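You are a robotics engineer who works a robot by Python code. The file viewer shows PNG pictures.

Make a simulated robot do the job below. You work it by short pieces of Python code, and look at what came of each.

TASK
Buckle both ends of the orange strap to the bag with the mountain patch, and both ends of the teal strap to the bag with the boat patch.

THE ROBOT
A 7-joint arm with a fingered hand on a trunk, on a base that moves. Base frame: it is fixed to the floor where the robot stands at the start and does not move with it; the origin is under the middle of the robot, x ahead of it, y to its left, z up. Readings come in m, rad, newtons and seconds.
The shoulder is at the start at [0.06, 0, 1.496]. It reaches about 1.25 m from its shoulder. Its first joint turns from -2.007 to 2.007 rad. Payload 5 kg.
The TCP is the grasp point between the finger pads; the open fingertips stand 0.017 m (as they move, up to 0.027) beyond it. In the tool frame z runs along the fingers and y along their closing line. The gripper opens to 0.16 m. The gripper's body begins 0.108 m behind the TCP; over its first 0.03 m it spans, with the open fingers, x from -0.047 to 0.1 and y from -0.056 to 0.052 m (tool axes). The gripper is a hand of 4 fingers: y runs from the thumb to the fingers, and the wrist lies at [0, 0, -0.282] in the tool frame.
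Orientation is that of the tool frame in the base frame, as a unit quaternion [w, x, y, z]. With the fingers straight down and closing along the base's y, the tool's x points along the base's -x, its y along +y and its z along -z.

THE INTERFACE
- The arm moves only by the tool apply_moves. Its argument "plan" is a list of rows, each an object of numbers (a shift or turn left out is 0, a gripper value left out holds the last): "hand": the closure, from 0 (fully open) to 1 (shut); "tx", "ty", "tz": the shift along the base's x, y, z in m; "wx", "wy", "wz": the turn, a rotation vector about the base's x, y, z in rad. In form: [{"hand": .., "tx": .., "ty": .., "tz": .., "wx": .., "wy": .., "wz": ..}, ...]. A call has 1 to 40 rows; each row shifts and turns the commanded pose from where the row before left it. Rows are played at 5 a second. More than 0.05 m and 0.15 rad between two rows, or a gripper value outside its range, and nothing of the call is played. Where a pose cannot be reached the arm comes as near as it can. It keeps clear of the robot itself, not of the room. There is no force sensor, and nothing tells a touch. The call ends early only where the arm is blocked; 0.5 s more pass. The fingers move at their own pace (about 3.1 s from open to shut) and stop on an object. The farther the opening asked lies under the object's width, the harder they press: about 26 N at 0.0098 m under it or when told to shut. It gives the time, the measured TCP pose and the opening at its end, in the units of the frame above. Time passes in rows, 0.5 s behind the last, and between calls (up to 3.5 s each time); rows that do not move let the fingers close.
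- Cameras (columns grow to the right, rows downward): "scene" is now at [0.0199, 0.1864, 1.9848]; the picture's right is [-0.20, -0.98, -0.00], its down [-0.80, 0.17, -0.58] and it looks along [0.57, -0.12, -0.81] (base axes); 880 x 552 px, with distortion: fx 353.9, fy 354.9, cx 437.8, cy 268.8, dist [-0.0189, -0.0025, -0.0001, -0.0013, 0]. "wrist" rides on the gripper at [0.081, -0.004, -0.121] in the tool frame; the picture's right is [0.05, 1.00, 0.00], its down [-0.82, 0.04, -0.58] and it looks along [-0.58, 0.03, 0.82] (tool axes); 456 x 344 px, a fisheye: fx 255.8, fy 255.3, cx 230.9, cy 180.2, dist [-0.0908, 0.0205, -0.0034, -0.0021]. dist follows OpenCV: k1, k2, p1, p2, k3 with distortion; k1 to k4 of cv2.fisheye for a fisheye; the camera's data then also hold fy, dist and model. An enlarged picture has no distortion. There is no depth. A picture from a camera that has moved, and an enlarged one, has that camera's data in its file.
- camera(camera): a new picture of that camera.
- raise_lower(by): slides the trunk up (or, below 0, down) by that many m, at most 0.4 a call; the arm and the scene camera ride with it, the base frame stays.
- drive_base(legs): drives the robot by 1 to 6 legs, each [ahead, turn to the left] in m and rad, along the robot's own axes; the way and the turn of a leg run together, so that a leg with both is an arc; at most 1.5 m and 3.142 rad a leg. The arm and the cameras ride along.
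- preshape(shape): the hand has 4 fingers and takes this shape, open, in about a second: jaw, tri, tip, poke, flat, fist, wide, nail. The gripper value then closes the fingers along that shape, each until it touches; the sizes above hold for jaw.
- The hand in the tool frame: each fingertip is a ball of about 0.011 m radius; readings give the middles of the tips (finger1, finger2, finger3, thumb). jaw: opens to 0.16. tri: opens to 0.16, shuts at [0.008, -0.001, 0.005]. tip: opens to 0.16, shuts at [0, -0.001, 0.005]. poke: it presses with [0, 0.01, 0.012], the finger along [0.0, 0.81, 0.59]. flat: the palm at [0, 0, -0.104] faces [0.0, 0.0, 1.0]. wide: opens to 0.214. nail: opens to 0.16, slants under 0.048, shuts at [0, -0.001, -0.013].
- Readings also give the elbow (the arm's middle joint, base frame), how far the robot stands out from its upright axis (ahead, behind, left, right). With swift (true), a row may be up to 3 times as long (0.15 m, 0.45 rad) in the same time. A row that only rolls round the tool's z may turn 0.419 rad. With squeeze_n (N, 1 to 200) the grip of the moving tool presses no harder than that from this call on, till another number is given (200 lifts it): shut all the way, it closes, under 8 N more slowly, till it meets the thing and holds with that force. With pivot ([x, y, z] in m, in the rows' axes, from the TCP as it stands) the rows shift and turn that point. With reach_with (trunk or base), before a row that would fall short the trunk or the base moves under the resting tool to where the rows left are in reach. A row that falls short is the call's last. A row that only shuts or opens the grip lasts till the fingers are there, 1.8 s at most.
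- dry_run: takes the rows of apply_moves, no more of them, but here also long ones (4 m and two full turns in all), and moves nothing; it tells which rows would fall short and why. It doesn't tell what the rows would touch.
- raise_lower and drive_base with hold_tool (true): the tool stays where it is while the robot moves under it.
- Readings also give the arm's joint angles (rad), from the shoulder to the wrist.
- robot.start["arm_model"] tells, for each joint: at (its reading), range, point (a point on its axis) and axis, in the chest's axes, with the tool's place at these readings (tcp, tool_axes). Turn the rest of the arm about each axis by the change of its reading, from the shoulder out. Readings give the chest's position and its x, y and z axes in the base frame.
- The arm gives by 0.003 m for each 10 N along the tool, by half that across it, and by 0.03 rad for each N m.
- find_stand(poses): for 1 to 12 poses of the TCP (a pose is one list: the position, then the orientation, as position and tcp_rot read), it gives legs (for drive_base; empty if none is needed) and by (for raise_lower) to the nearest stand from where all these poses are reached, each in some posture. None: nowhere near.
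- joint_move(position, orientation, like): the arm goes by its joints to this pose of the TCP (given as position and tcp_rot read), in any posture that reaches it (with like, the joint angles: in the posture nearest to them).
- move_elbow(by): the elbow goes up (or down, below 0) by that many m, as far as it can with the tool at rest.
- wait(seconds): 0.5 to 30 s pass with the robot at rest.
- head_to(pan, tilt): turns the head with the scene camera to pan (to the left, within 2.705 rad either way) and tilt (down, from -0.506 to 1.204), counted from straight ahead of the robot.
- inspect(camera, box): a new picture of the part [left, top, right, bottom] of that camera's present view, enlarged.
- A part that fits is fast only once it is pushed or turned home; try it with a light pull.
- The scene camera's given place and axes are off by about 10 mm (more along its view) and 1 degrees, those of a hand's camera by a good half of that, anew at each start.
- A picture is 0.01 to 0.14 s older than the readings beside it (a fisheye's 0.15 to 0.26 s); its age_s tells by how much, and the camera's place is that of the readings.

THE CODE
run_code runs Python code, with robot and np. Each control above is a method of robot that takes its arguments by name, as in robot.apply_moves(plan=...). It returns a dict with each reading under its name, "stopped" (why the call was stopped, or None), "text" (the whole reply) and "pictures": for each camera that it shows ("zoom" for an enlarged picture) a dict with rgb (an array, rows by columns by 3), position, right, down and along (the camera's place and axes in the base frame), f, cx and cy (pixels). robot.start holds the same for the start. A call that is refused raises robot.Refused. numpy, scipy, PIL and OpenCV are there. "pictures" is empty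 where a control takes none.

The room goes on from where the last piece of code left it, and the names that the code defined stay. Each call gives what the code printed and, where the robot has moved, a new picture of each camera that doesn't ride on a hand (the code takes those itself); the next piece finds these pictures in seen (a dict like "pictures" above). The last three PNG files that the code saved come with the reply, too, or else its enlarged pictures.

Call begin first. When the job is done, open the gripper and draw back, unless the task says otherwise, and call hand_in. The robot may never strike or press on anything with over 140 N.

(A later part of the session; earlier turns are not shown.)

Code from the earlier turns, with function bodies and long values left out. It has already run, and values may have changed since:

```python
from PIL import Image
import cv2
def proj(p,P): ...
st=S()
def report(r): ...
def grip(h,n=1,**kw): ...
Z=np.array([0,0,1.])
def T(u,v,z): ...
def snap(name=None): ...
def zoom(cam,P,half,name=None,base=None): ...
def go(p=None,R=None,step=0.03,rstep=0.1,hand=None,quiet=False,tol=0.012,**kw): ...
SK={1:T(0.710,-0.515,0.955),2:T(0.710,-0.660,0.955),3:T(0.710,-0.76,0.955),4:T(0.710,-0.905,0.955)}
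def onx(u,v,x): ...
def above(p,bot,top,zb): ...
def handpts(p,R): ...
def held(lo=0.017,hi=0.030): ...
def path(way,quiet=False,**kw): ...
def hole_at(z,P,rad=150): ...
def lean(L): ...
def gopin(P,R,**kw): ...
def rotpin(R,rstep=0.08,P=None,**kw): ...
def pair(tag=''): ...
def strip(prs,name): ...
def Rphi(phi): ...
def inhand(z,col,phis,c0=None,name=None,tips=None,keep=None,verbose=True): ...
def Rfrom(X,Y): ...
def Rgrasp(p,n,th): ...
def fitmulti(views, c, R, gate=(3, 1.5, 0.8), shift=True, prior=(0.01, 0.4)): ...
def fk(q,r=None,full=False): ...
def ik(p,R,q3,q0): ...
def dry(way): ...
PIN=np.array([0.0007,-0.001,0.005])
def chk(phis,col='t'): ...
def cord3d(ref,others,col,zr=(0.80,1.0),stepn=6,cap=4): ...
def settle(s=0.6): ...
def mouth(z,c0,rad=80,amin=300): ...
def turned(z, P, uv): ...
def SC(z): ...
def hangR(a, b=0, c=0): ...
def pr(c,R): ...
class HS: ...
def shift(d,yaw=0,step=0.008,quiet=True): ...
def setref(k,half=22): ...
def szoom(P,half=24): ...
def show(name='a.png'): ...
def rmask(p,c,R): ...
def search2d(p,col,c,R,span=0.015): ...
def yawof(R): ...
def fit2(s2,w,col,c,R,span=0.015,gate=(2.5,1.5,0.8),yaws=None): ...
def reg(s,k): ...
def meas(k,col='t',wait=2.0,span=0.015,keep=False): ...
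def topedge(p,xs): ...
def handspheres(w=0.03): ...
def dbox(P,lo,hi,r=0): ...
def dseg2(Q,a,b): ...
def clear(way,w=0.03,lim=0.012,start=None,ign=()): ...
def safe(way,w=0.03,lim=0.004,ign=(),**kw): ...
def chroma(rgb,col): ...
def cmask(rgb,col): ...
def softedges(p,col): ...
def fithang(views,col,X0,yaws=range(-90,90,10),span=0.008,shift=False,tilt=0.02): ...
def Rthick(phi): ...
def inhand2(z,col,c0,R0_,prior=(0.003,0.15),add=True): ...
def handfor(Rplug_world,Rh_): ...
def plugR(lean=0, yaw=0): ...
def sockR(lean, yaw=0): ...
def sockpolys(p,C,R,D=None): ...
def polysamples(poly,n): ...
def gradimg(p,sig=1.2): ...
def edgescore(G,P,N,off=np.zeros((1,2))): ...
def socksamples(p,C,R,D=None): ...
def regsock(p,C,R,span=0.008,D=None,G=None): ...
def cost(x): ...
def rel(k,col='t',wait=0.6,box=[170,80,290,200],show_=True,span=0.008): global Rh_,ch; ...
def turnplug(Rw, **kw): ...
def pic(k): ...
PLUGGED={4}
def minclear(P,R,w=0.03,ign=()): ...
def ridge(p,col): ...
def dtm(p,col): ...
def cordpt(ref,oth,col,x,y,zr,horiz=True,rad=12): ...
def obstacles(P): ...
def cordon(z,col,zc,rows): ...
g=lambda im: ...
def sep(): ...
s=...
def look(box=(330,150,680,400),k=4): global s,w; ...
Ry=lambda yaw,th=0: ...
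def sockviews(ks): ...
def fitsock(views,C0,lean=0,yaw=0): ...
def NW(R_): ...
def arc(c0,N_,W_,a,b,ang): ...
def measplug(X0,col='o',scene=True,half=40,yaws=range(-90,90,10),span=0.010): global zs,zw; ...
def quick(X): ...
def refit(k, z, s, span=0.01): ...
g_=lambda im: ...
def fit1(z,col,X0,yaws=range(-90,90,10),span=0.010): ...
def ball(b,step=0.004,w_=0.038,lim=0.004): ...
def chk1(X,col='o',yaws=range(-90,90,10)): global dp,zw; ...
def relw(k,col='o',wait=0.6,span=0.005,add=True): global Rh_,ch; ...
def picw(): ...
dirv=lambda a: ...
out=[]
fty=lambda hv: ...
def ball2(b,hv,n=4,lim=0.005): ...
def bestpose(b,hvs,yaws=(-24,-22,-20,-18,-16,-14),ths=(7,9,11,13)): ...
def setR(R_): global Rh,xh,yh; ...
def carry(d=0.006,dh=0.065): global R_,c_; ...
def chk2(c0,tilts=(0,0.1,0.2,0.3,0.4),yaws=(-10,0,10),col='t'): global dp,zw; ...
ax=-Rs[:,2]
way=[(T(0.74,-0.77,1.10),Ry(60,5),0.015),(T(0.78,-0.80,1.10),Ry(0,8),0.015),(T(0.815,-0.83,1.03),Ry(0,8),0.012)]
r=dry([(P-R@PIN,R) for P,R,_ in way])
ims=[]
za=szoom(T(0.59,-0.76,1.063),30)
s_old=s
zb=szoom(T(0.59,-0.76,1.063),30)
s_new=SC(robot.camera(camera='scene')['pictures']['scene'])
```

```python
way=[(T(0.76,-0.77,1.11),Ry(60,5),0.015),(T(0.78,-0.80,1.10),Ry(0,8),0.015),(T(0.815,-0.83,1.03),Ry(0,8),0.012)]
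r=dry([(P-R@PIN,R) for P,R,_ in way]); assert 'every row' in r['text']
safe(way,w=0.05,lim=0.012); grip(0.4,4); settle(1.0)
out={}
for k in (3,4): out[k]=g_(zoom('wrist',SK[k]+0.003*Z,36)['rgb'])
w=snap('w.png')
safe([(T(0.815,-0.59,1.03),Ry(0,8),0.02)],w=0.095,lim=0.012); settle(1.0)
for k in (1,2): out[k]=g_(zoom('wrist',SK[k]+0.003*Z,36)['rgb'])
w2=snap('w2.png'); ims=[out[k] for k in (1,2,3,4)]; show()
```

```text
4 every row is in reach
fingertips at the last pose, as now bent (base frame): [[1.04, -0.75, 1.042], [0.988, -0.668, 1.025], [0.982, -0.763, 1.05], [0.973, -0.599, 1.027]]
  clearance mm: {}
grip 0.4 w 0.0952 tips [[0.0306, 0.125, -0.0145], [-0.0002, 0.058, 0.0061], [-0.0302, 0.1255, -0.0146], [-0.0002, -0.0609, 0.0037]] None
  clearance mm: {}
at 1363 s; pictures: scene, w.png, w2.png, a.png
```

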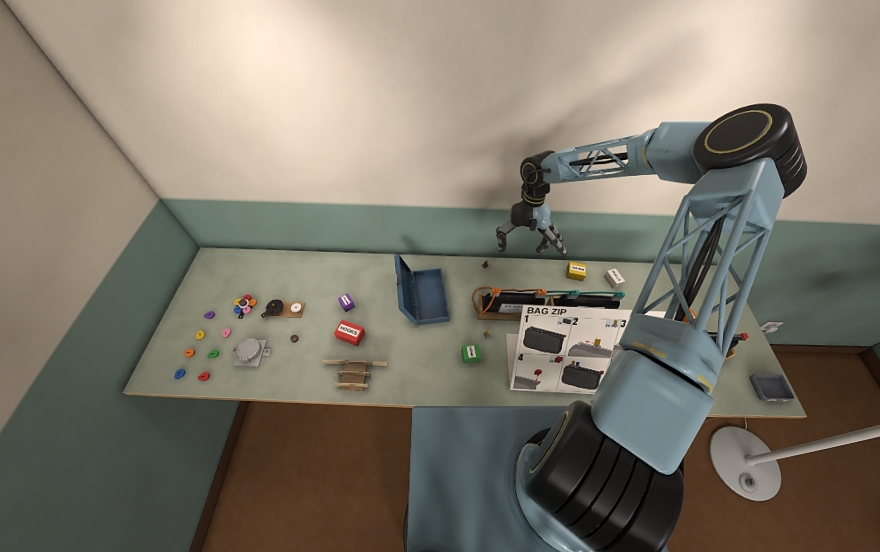

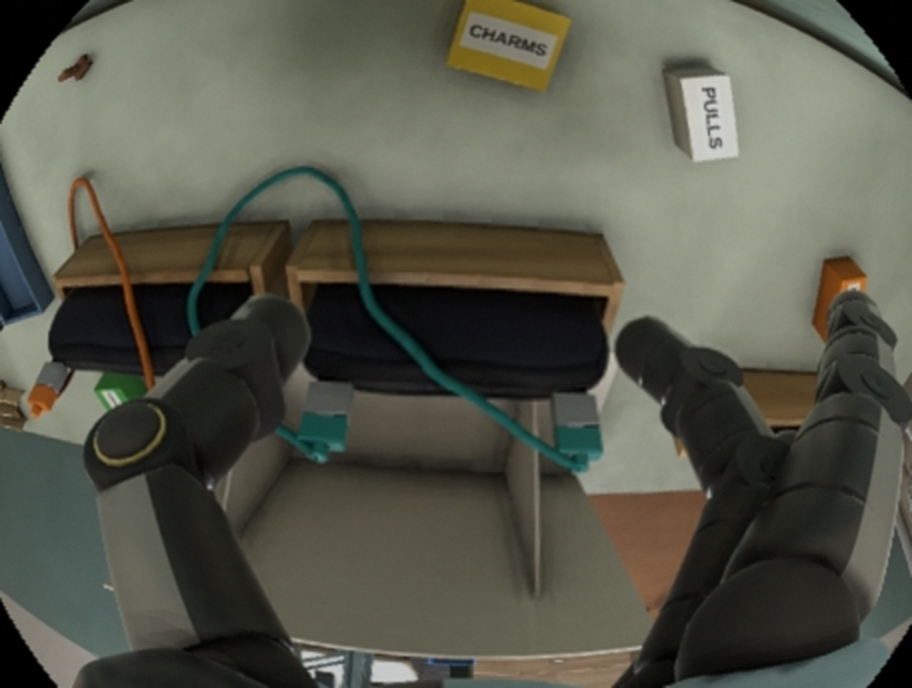

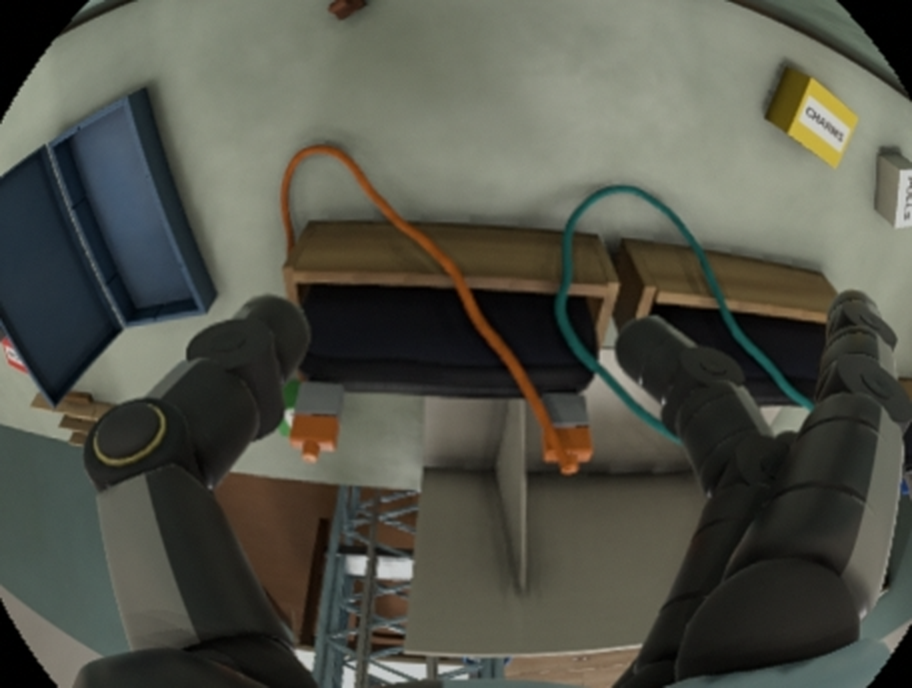

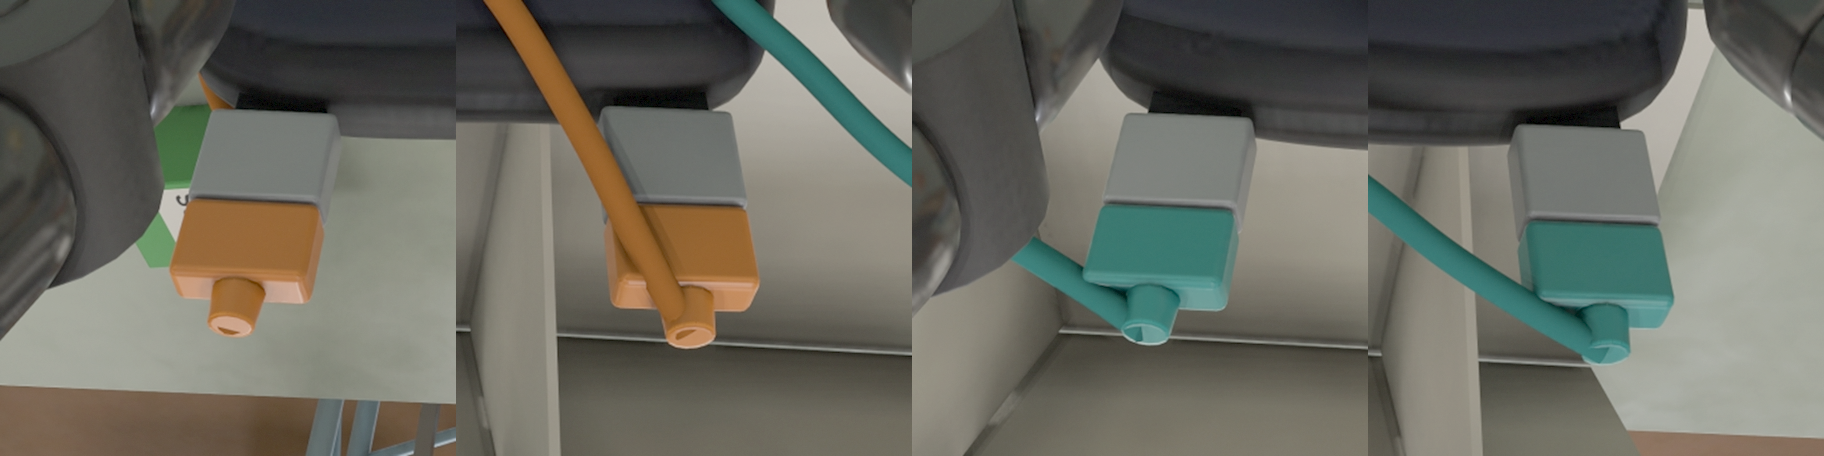

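```python
way=[(T(0.78,-0.60,1.22),Ry(0,0),0.025),(T(0.68,-0.66,1.22),Ry(-75,0),0.025),(T(0.565,-0.76,1.22),Ry(-150,0),0.02)]
r=dry([(P-R@PIN,R) for P,R,_ in way])
if 'every row' in r['text']:
    safe(way,w=0.095,lim=0.03); settle(0.8); report(st.last)
    ims=[cv2.resize(g_(zoom('wrist',T(0.677,v_,0.895),34)['rgb']),(700,700),interpolation=cv2.INTER_CUBIC) for v_ in (-0.587,-0.833)]; show(); w=snap('w.png')
```

```text
5 every row is in reach
fingertips at the last pose, as now bent (base frame): [[0.615, -0.548, 1.236], [0.682, -0.577, 1.215], [0.659, -0.507, 1.236], [0.763, -0.664, 1.217]]
  clearance mm: {}
t 1371.1 pos [ 0.7213 -0.6188  1.2204] err mm [ 3.  -3.1 -4.6] rot err [-0.004  0.005  0.002] w 0.0953 q [ 1.18  0.44  0.77  2.26  2.61 -0.63  1.05]
at 1371 s; pictures: scene, a.png, w.png
```

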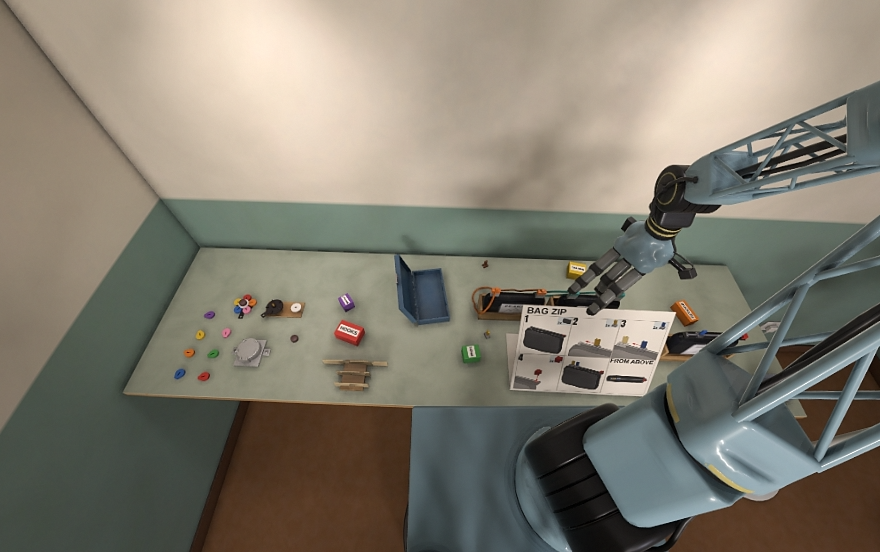

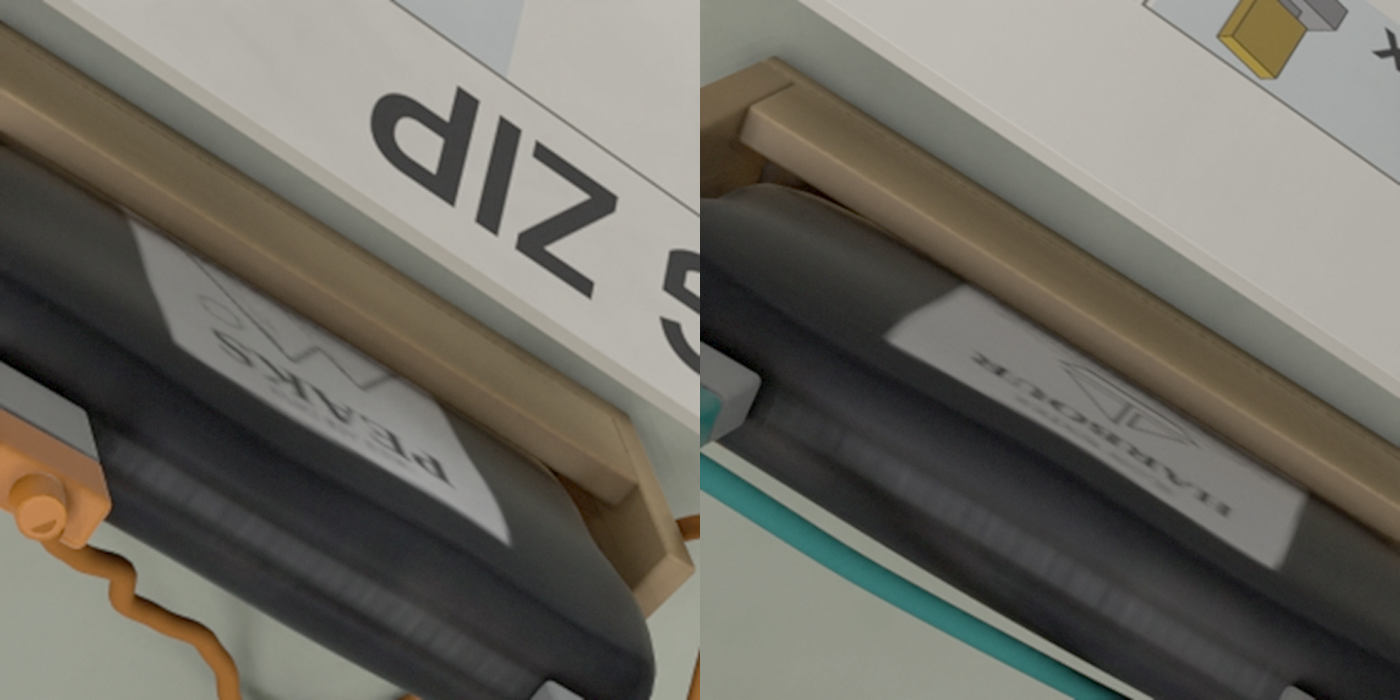

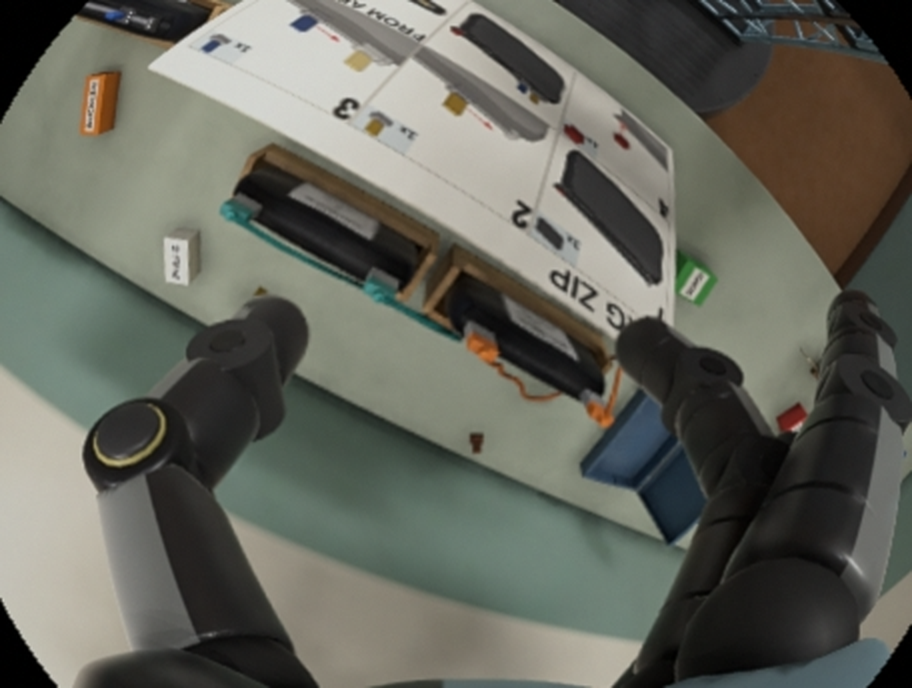

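```python
way=[(T(0.66,-0.62,1.30),Ry(-80,0),0.03),(T(0.70,-0.25,1.36),Ry(-30,0),0.03)]
r=dry([(P-R@PIN,R) for P,R,_ in way]); assert 'every row' in r['text']
safe(way,w=0.095,lim=0.03); grip(0.0,6,squeeze_n=200); settle(2.0); report(st.last)
s=SC(robot.camera(camera='scene')['pictures']['scene']); Image.fromarray(s['rgb']).resize((1760,1104),Image.BICUBIC).save('s.png')
Image.fromarray(g_(szoom(T(0.70,-0.70,0.93),90)['rgb'])).resize((1600,1000),Image.BICUBIC).save('a.png')
```

```text
4 every row is in reach
fingertips at the last pose, as now bent (base frame): [[0.731, -0.222, 1.376], [0.722, -0.149, 1.355], [0.674, -0.204, 1.376], [0.758, -0.036, 1.357]]
  clearance mm: {}
grip 0.0 w 0.1601 tips [[0.0306, 0.125, -0.0145], [-0.0001, 0.091, 0.0072], [-0.0302, 0.1255, -0.0146], [-0.0002, -0.0918, 0.0035]] None
t 1381.2 pos [ 0.7388 -0.0938  1.3605] err mm [ 1.9 -3.3 -4.5] rot err [ 0.001 -0.004  0.005] w 0.1601 q [ 0.44  0.73  1.28  1.81  2.39 -1.19  0.05]
at 1381 s; pictures: scene, s.png, a.png
```

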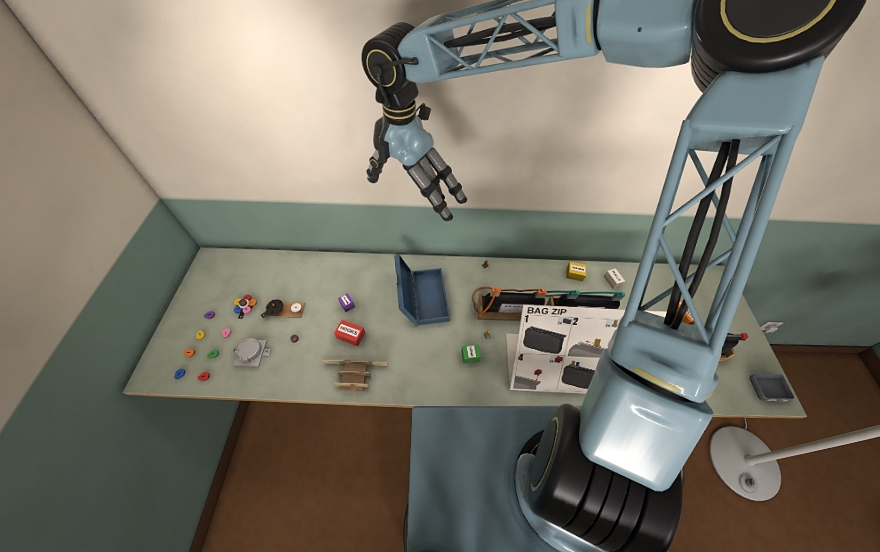

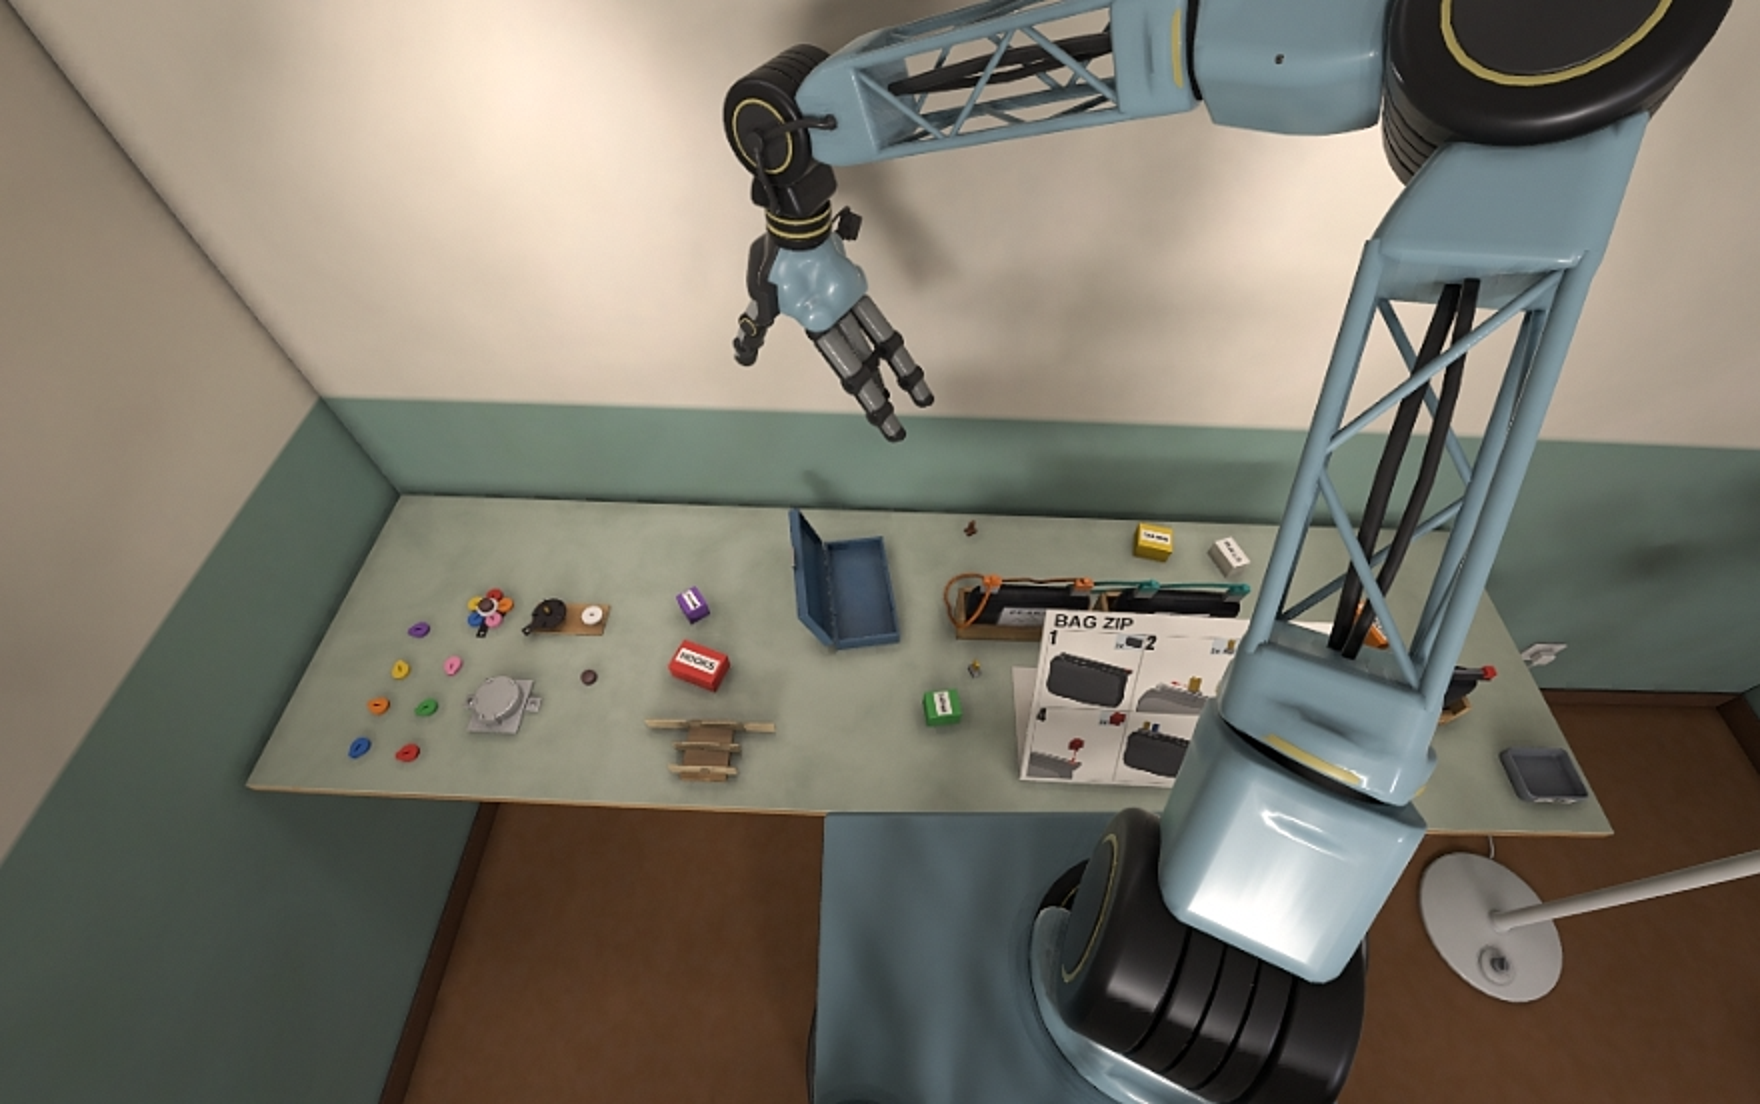

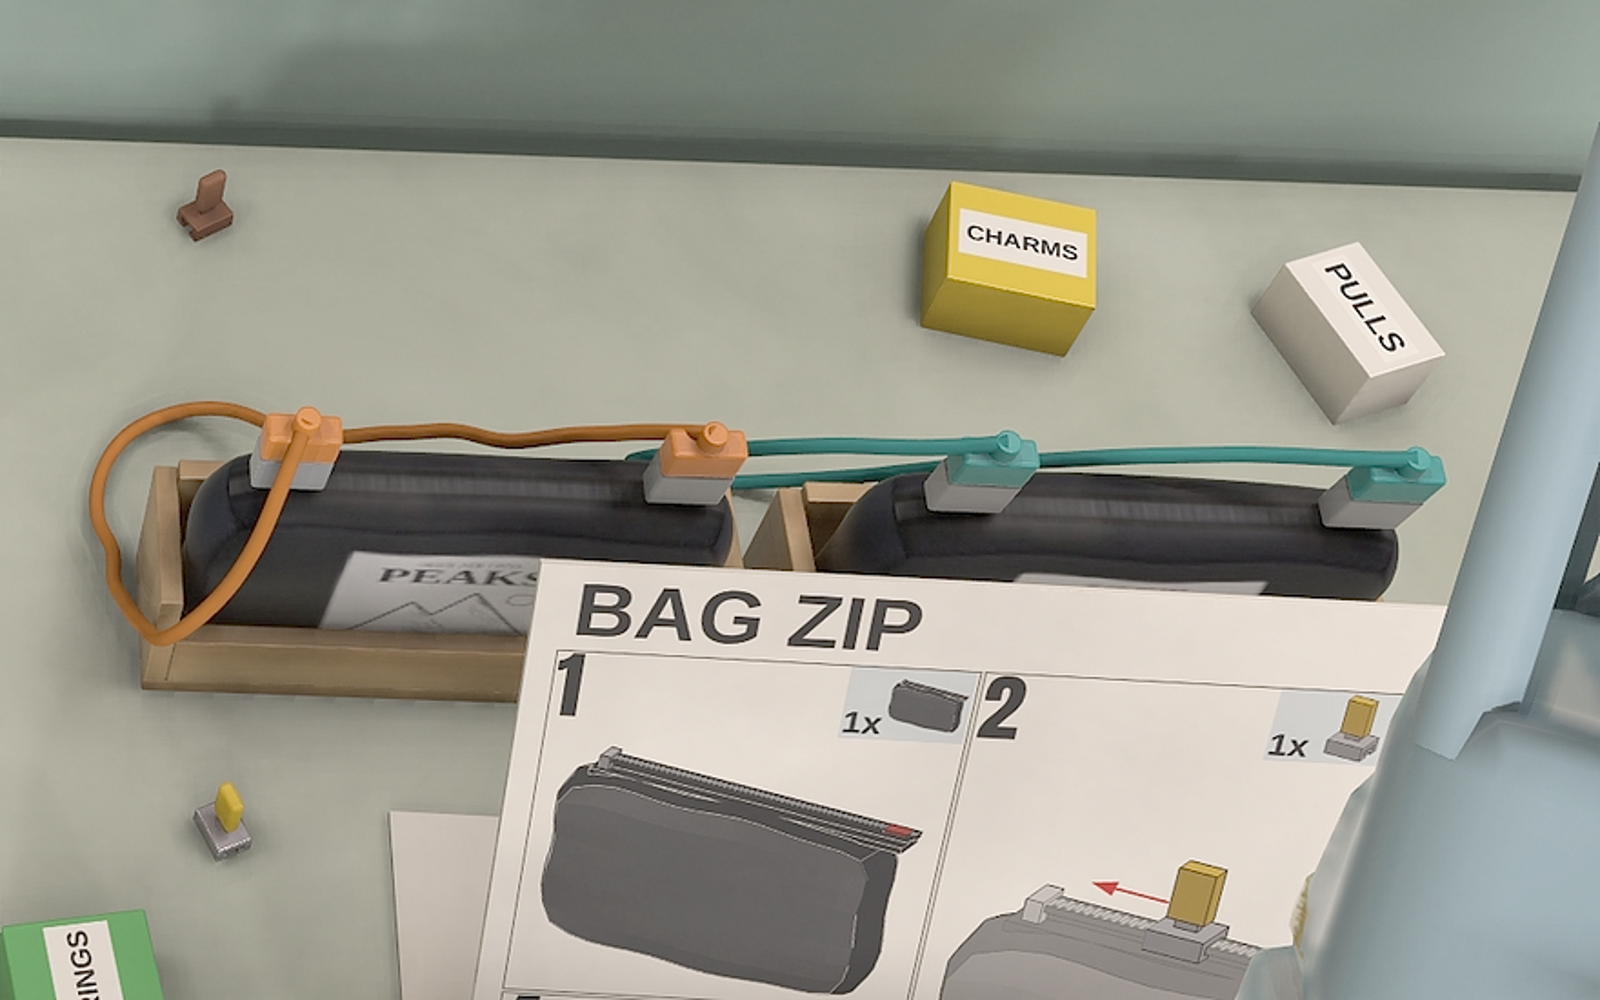

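Request:
hand_in()

```text
Handed in.
```

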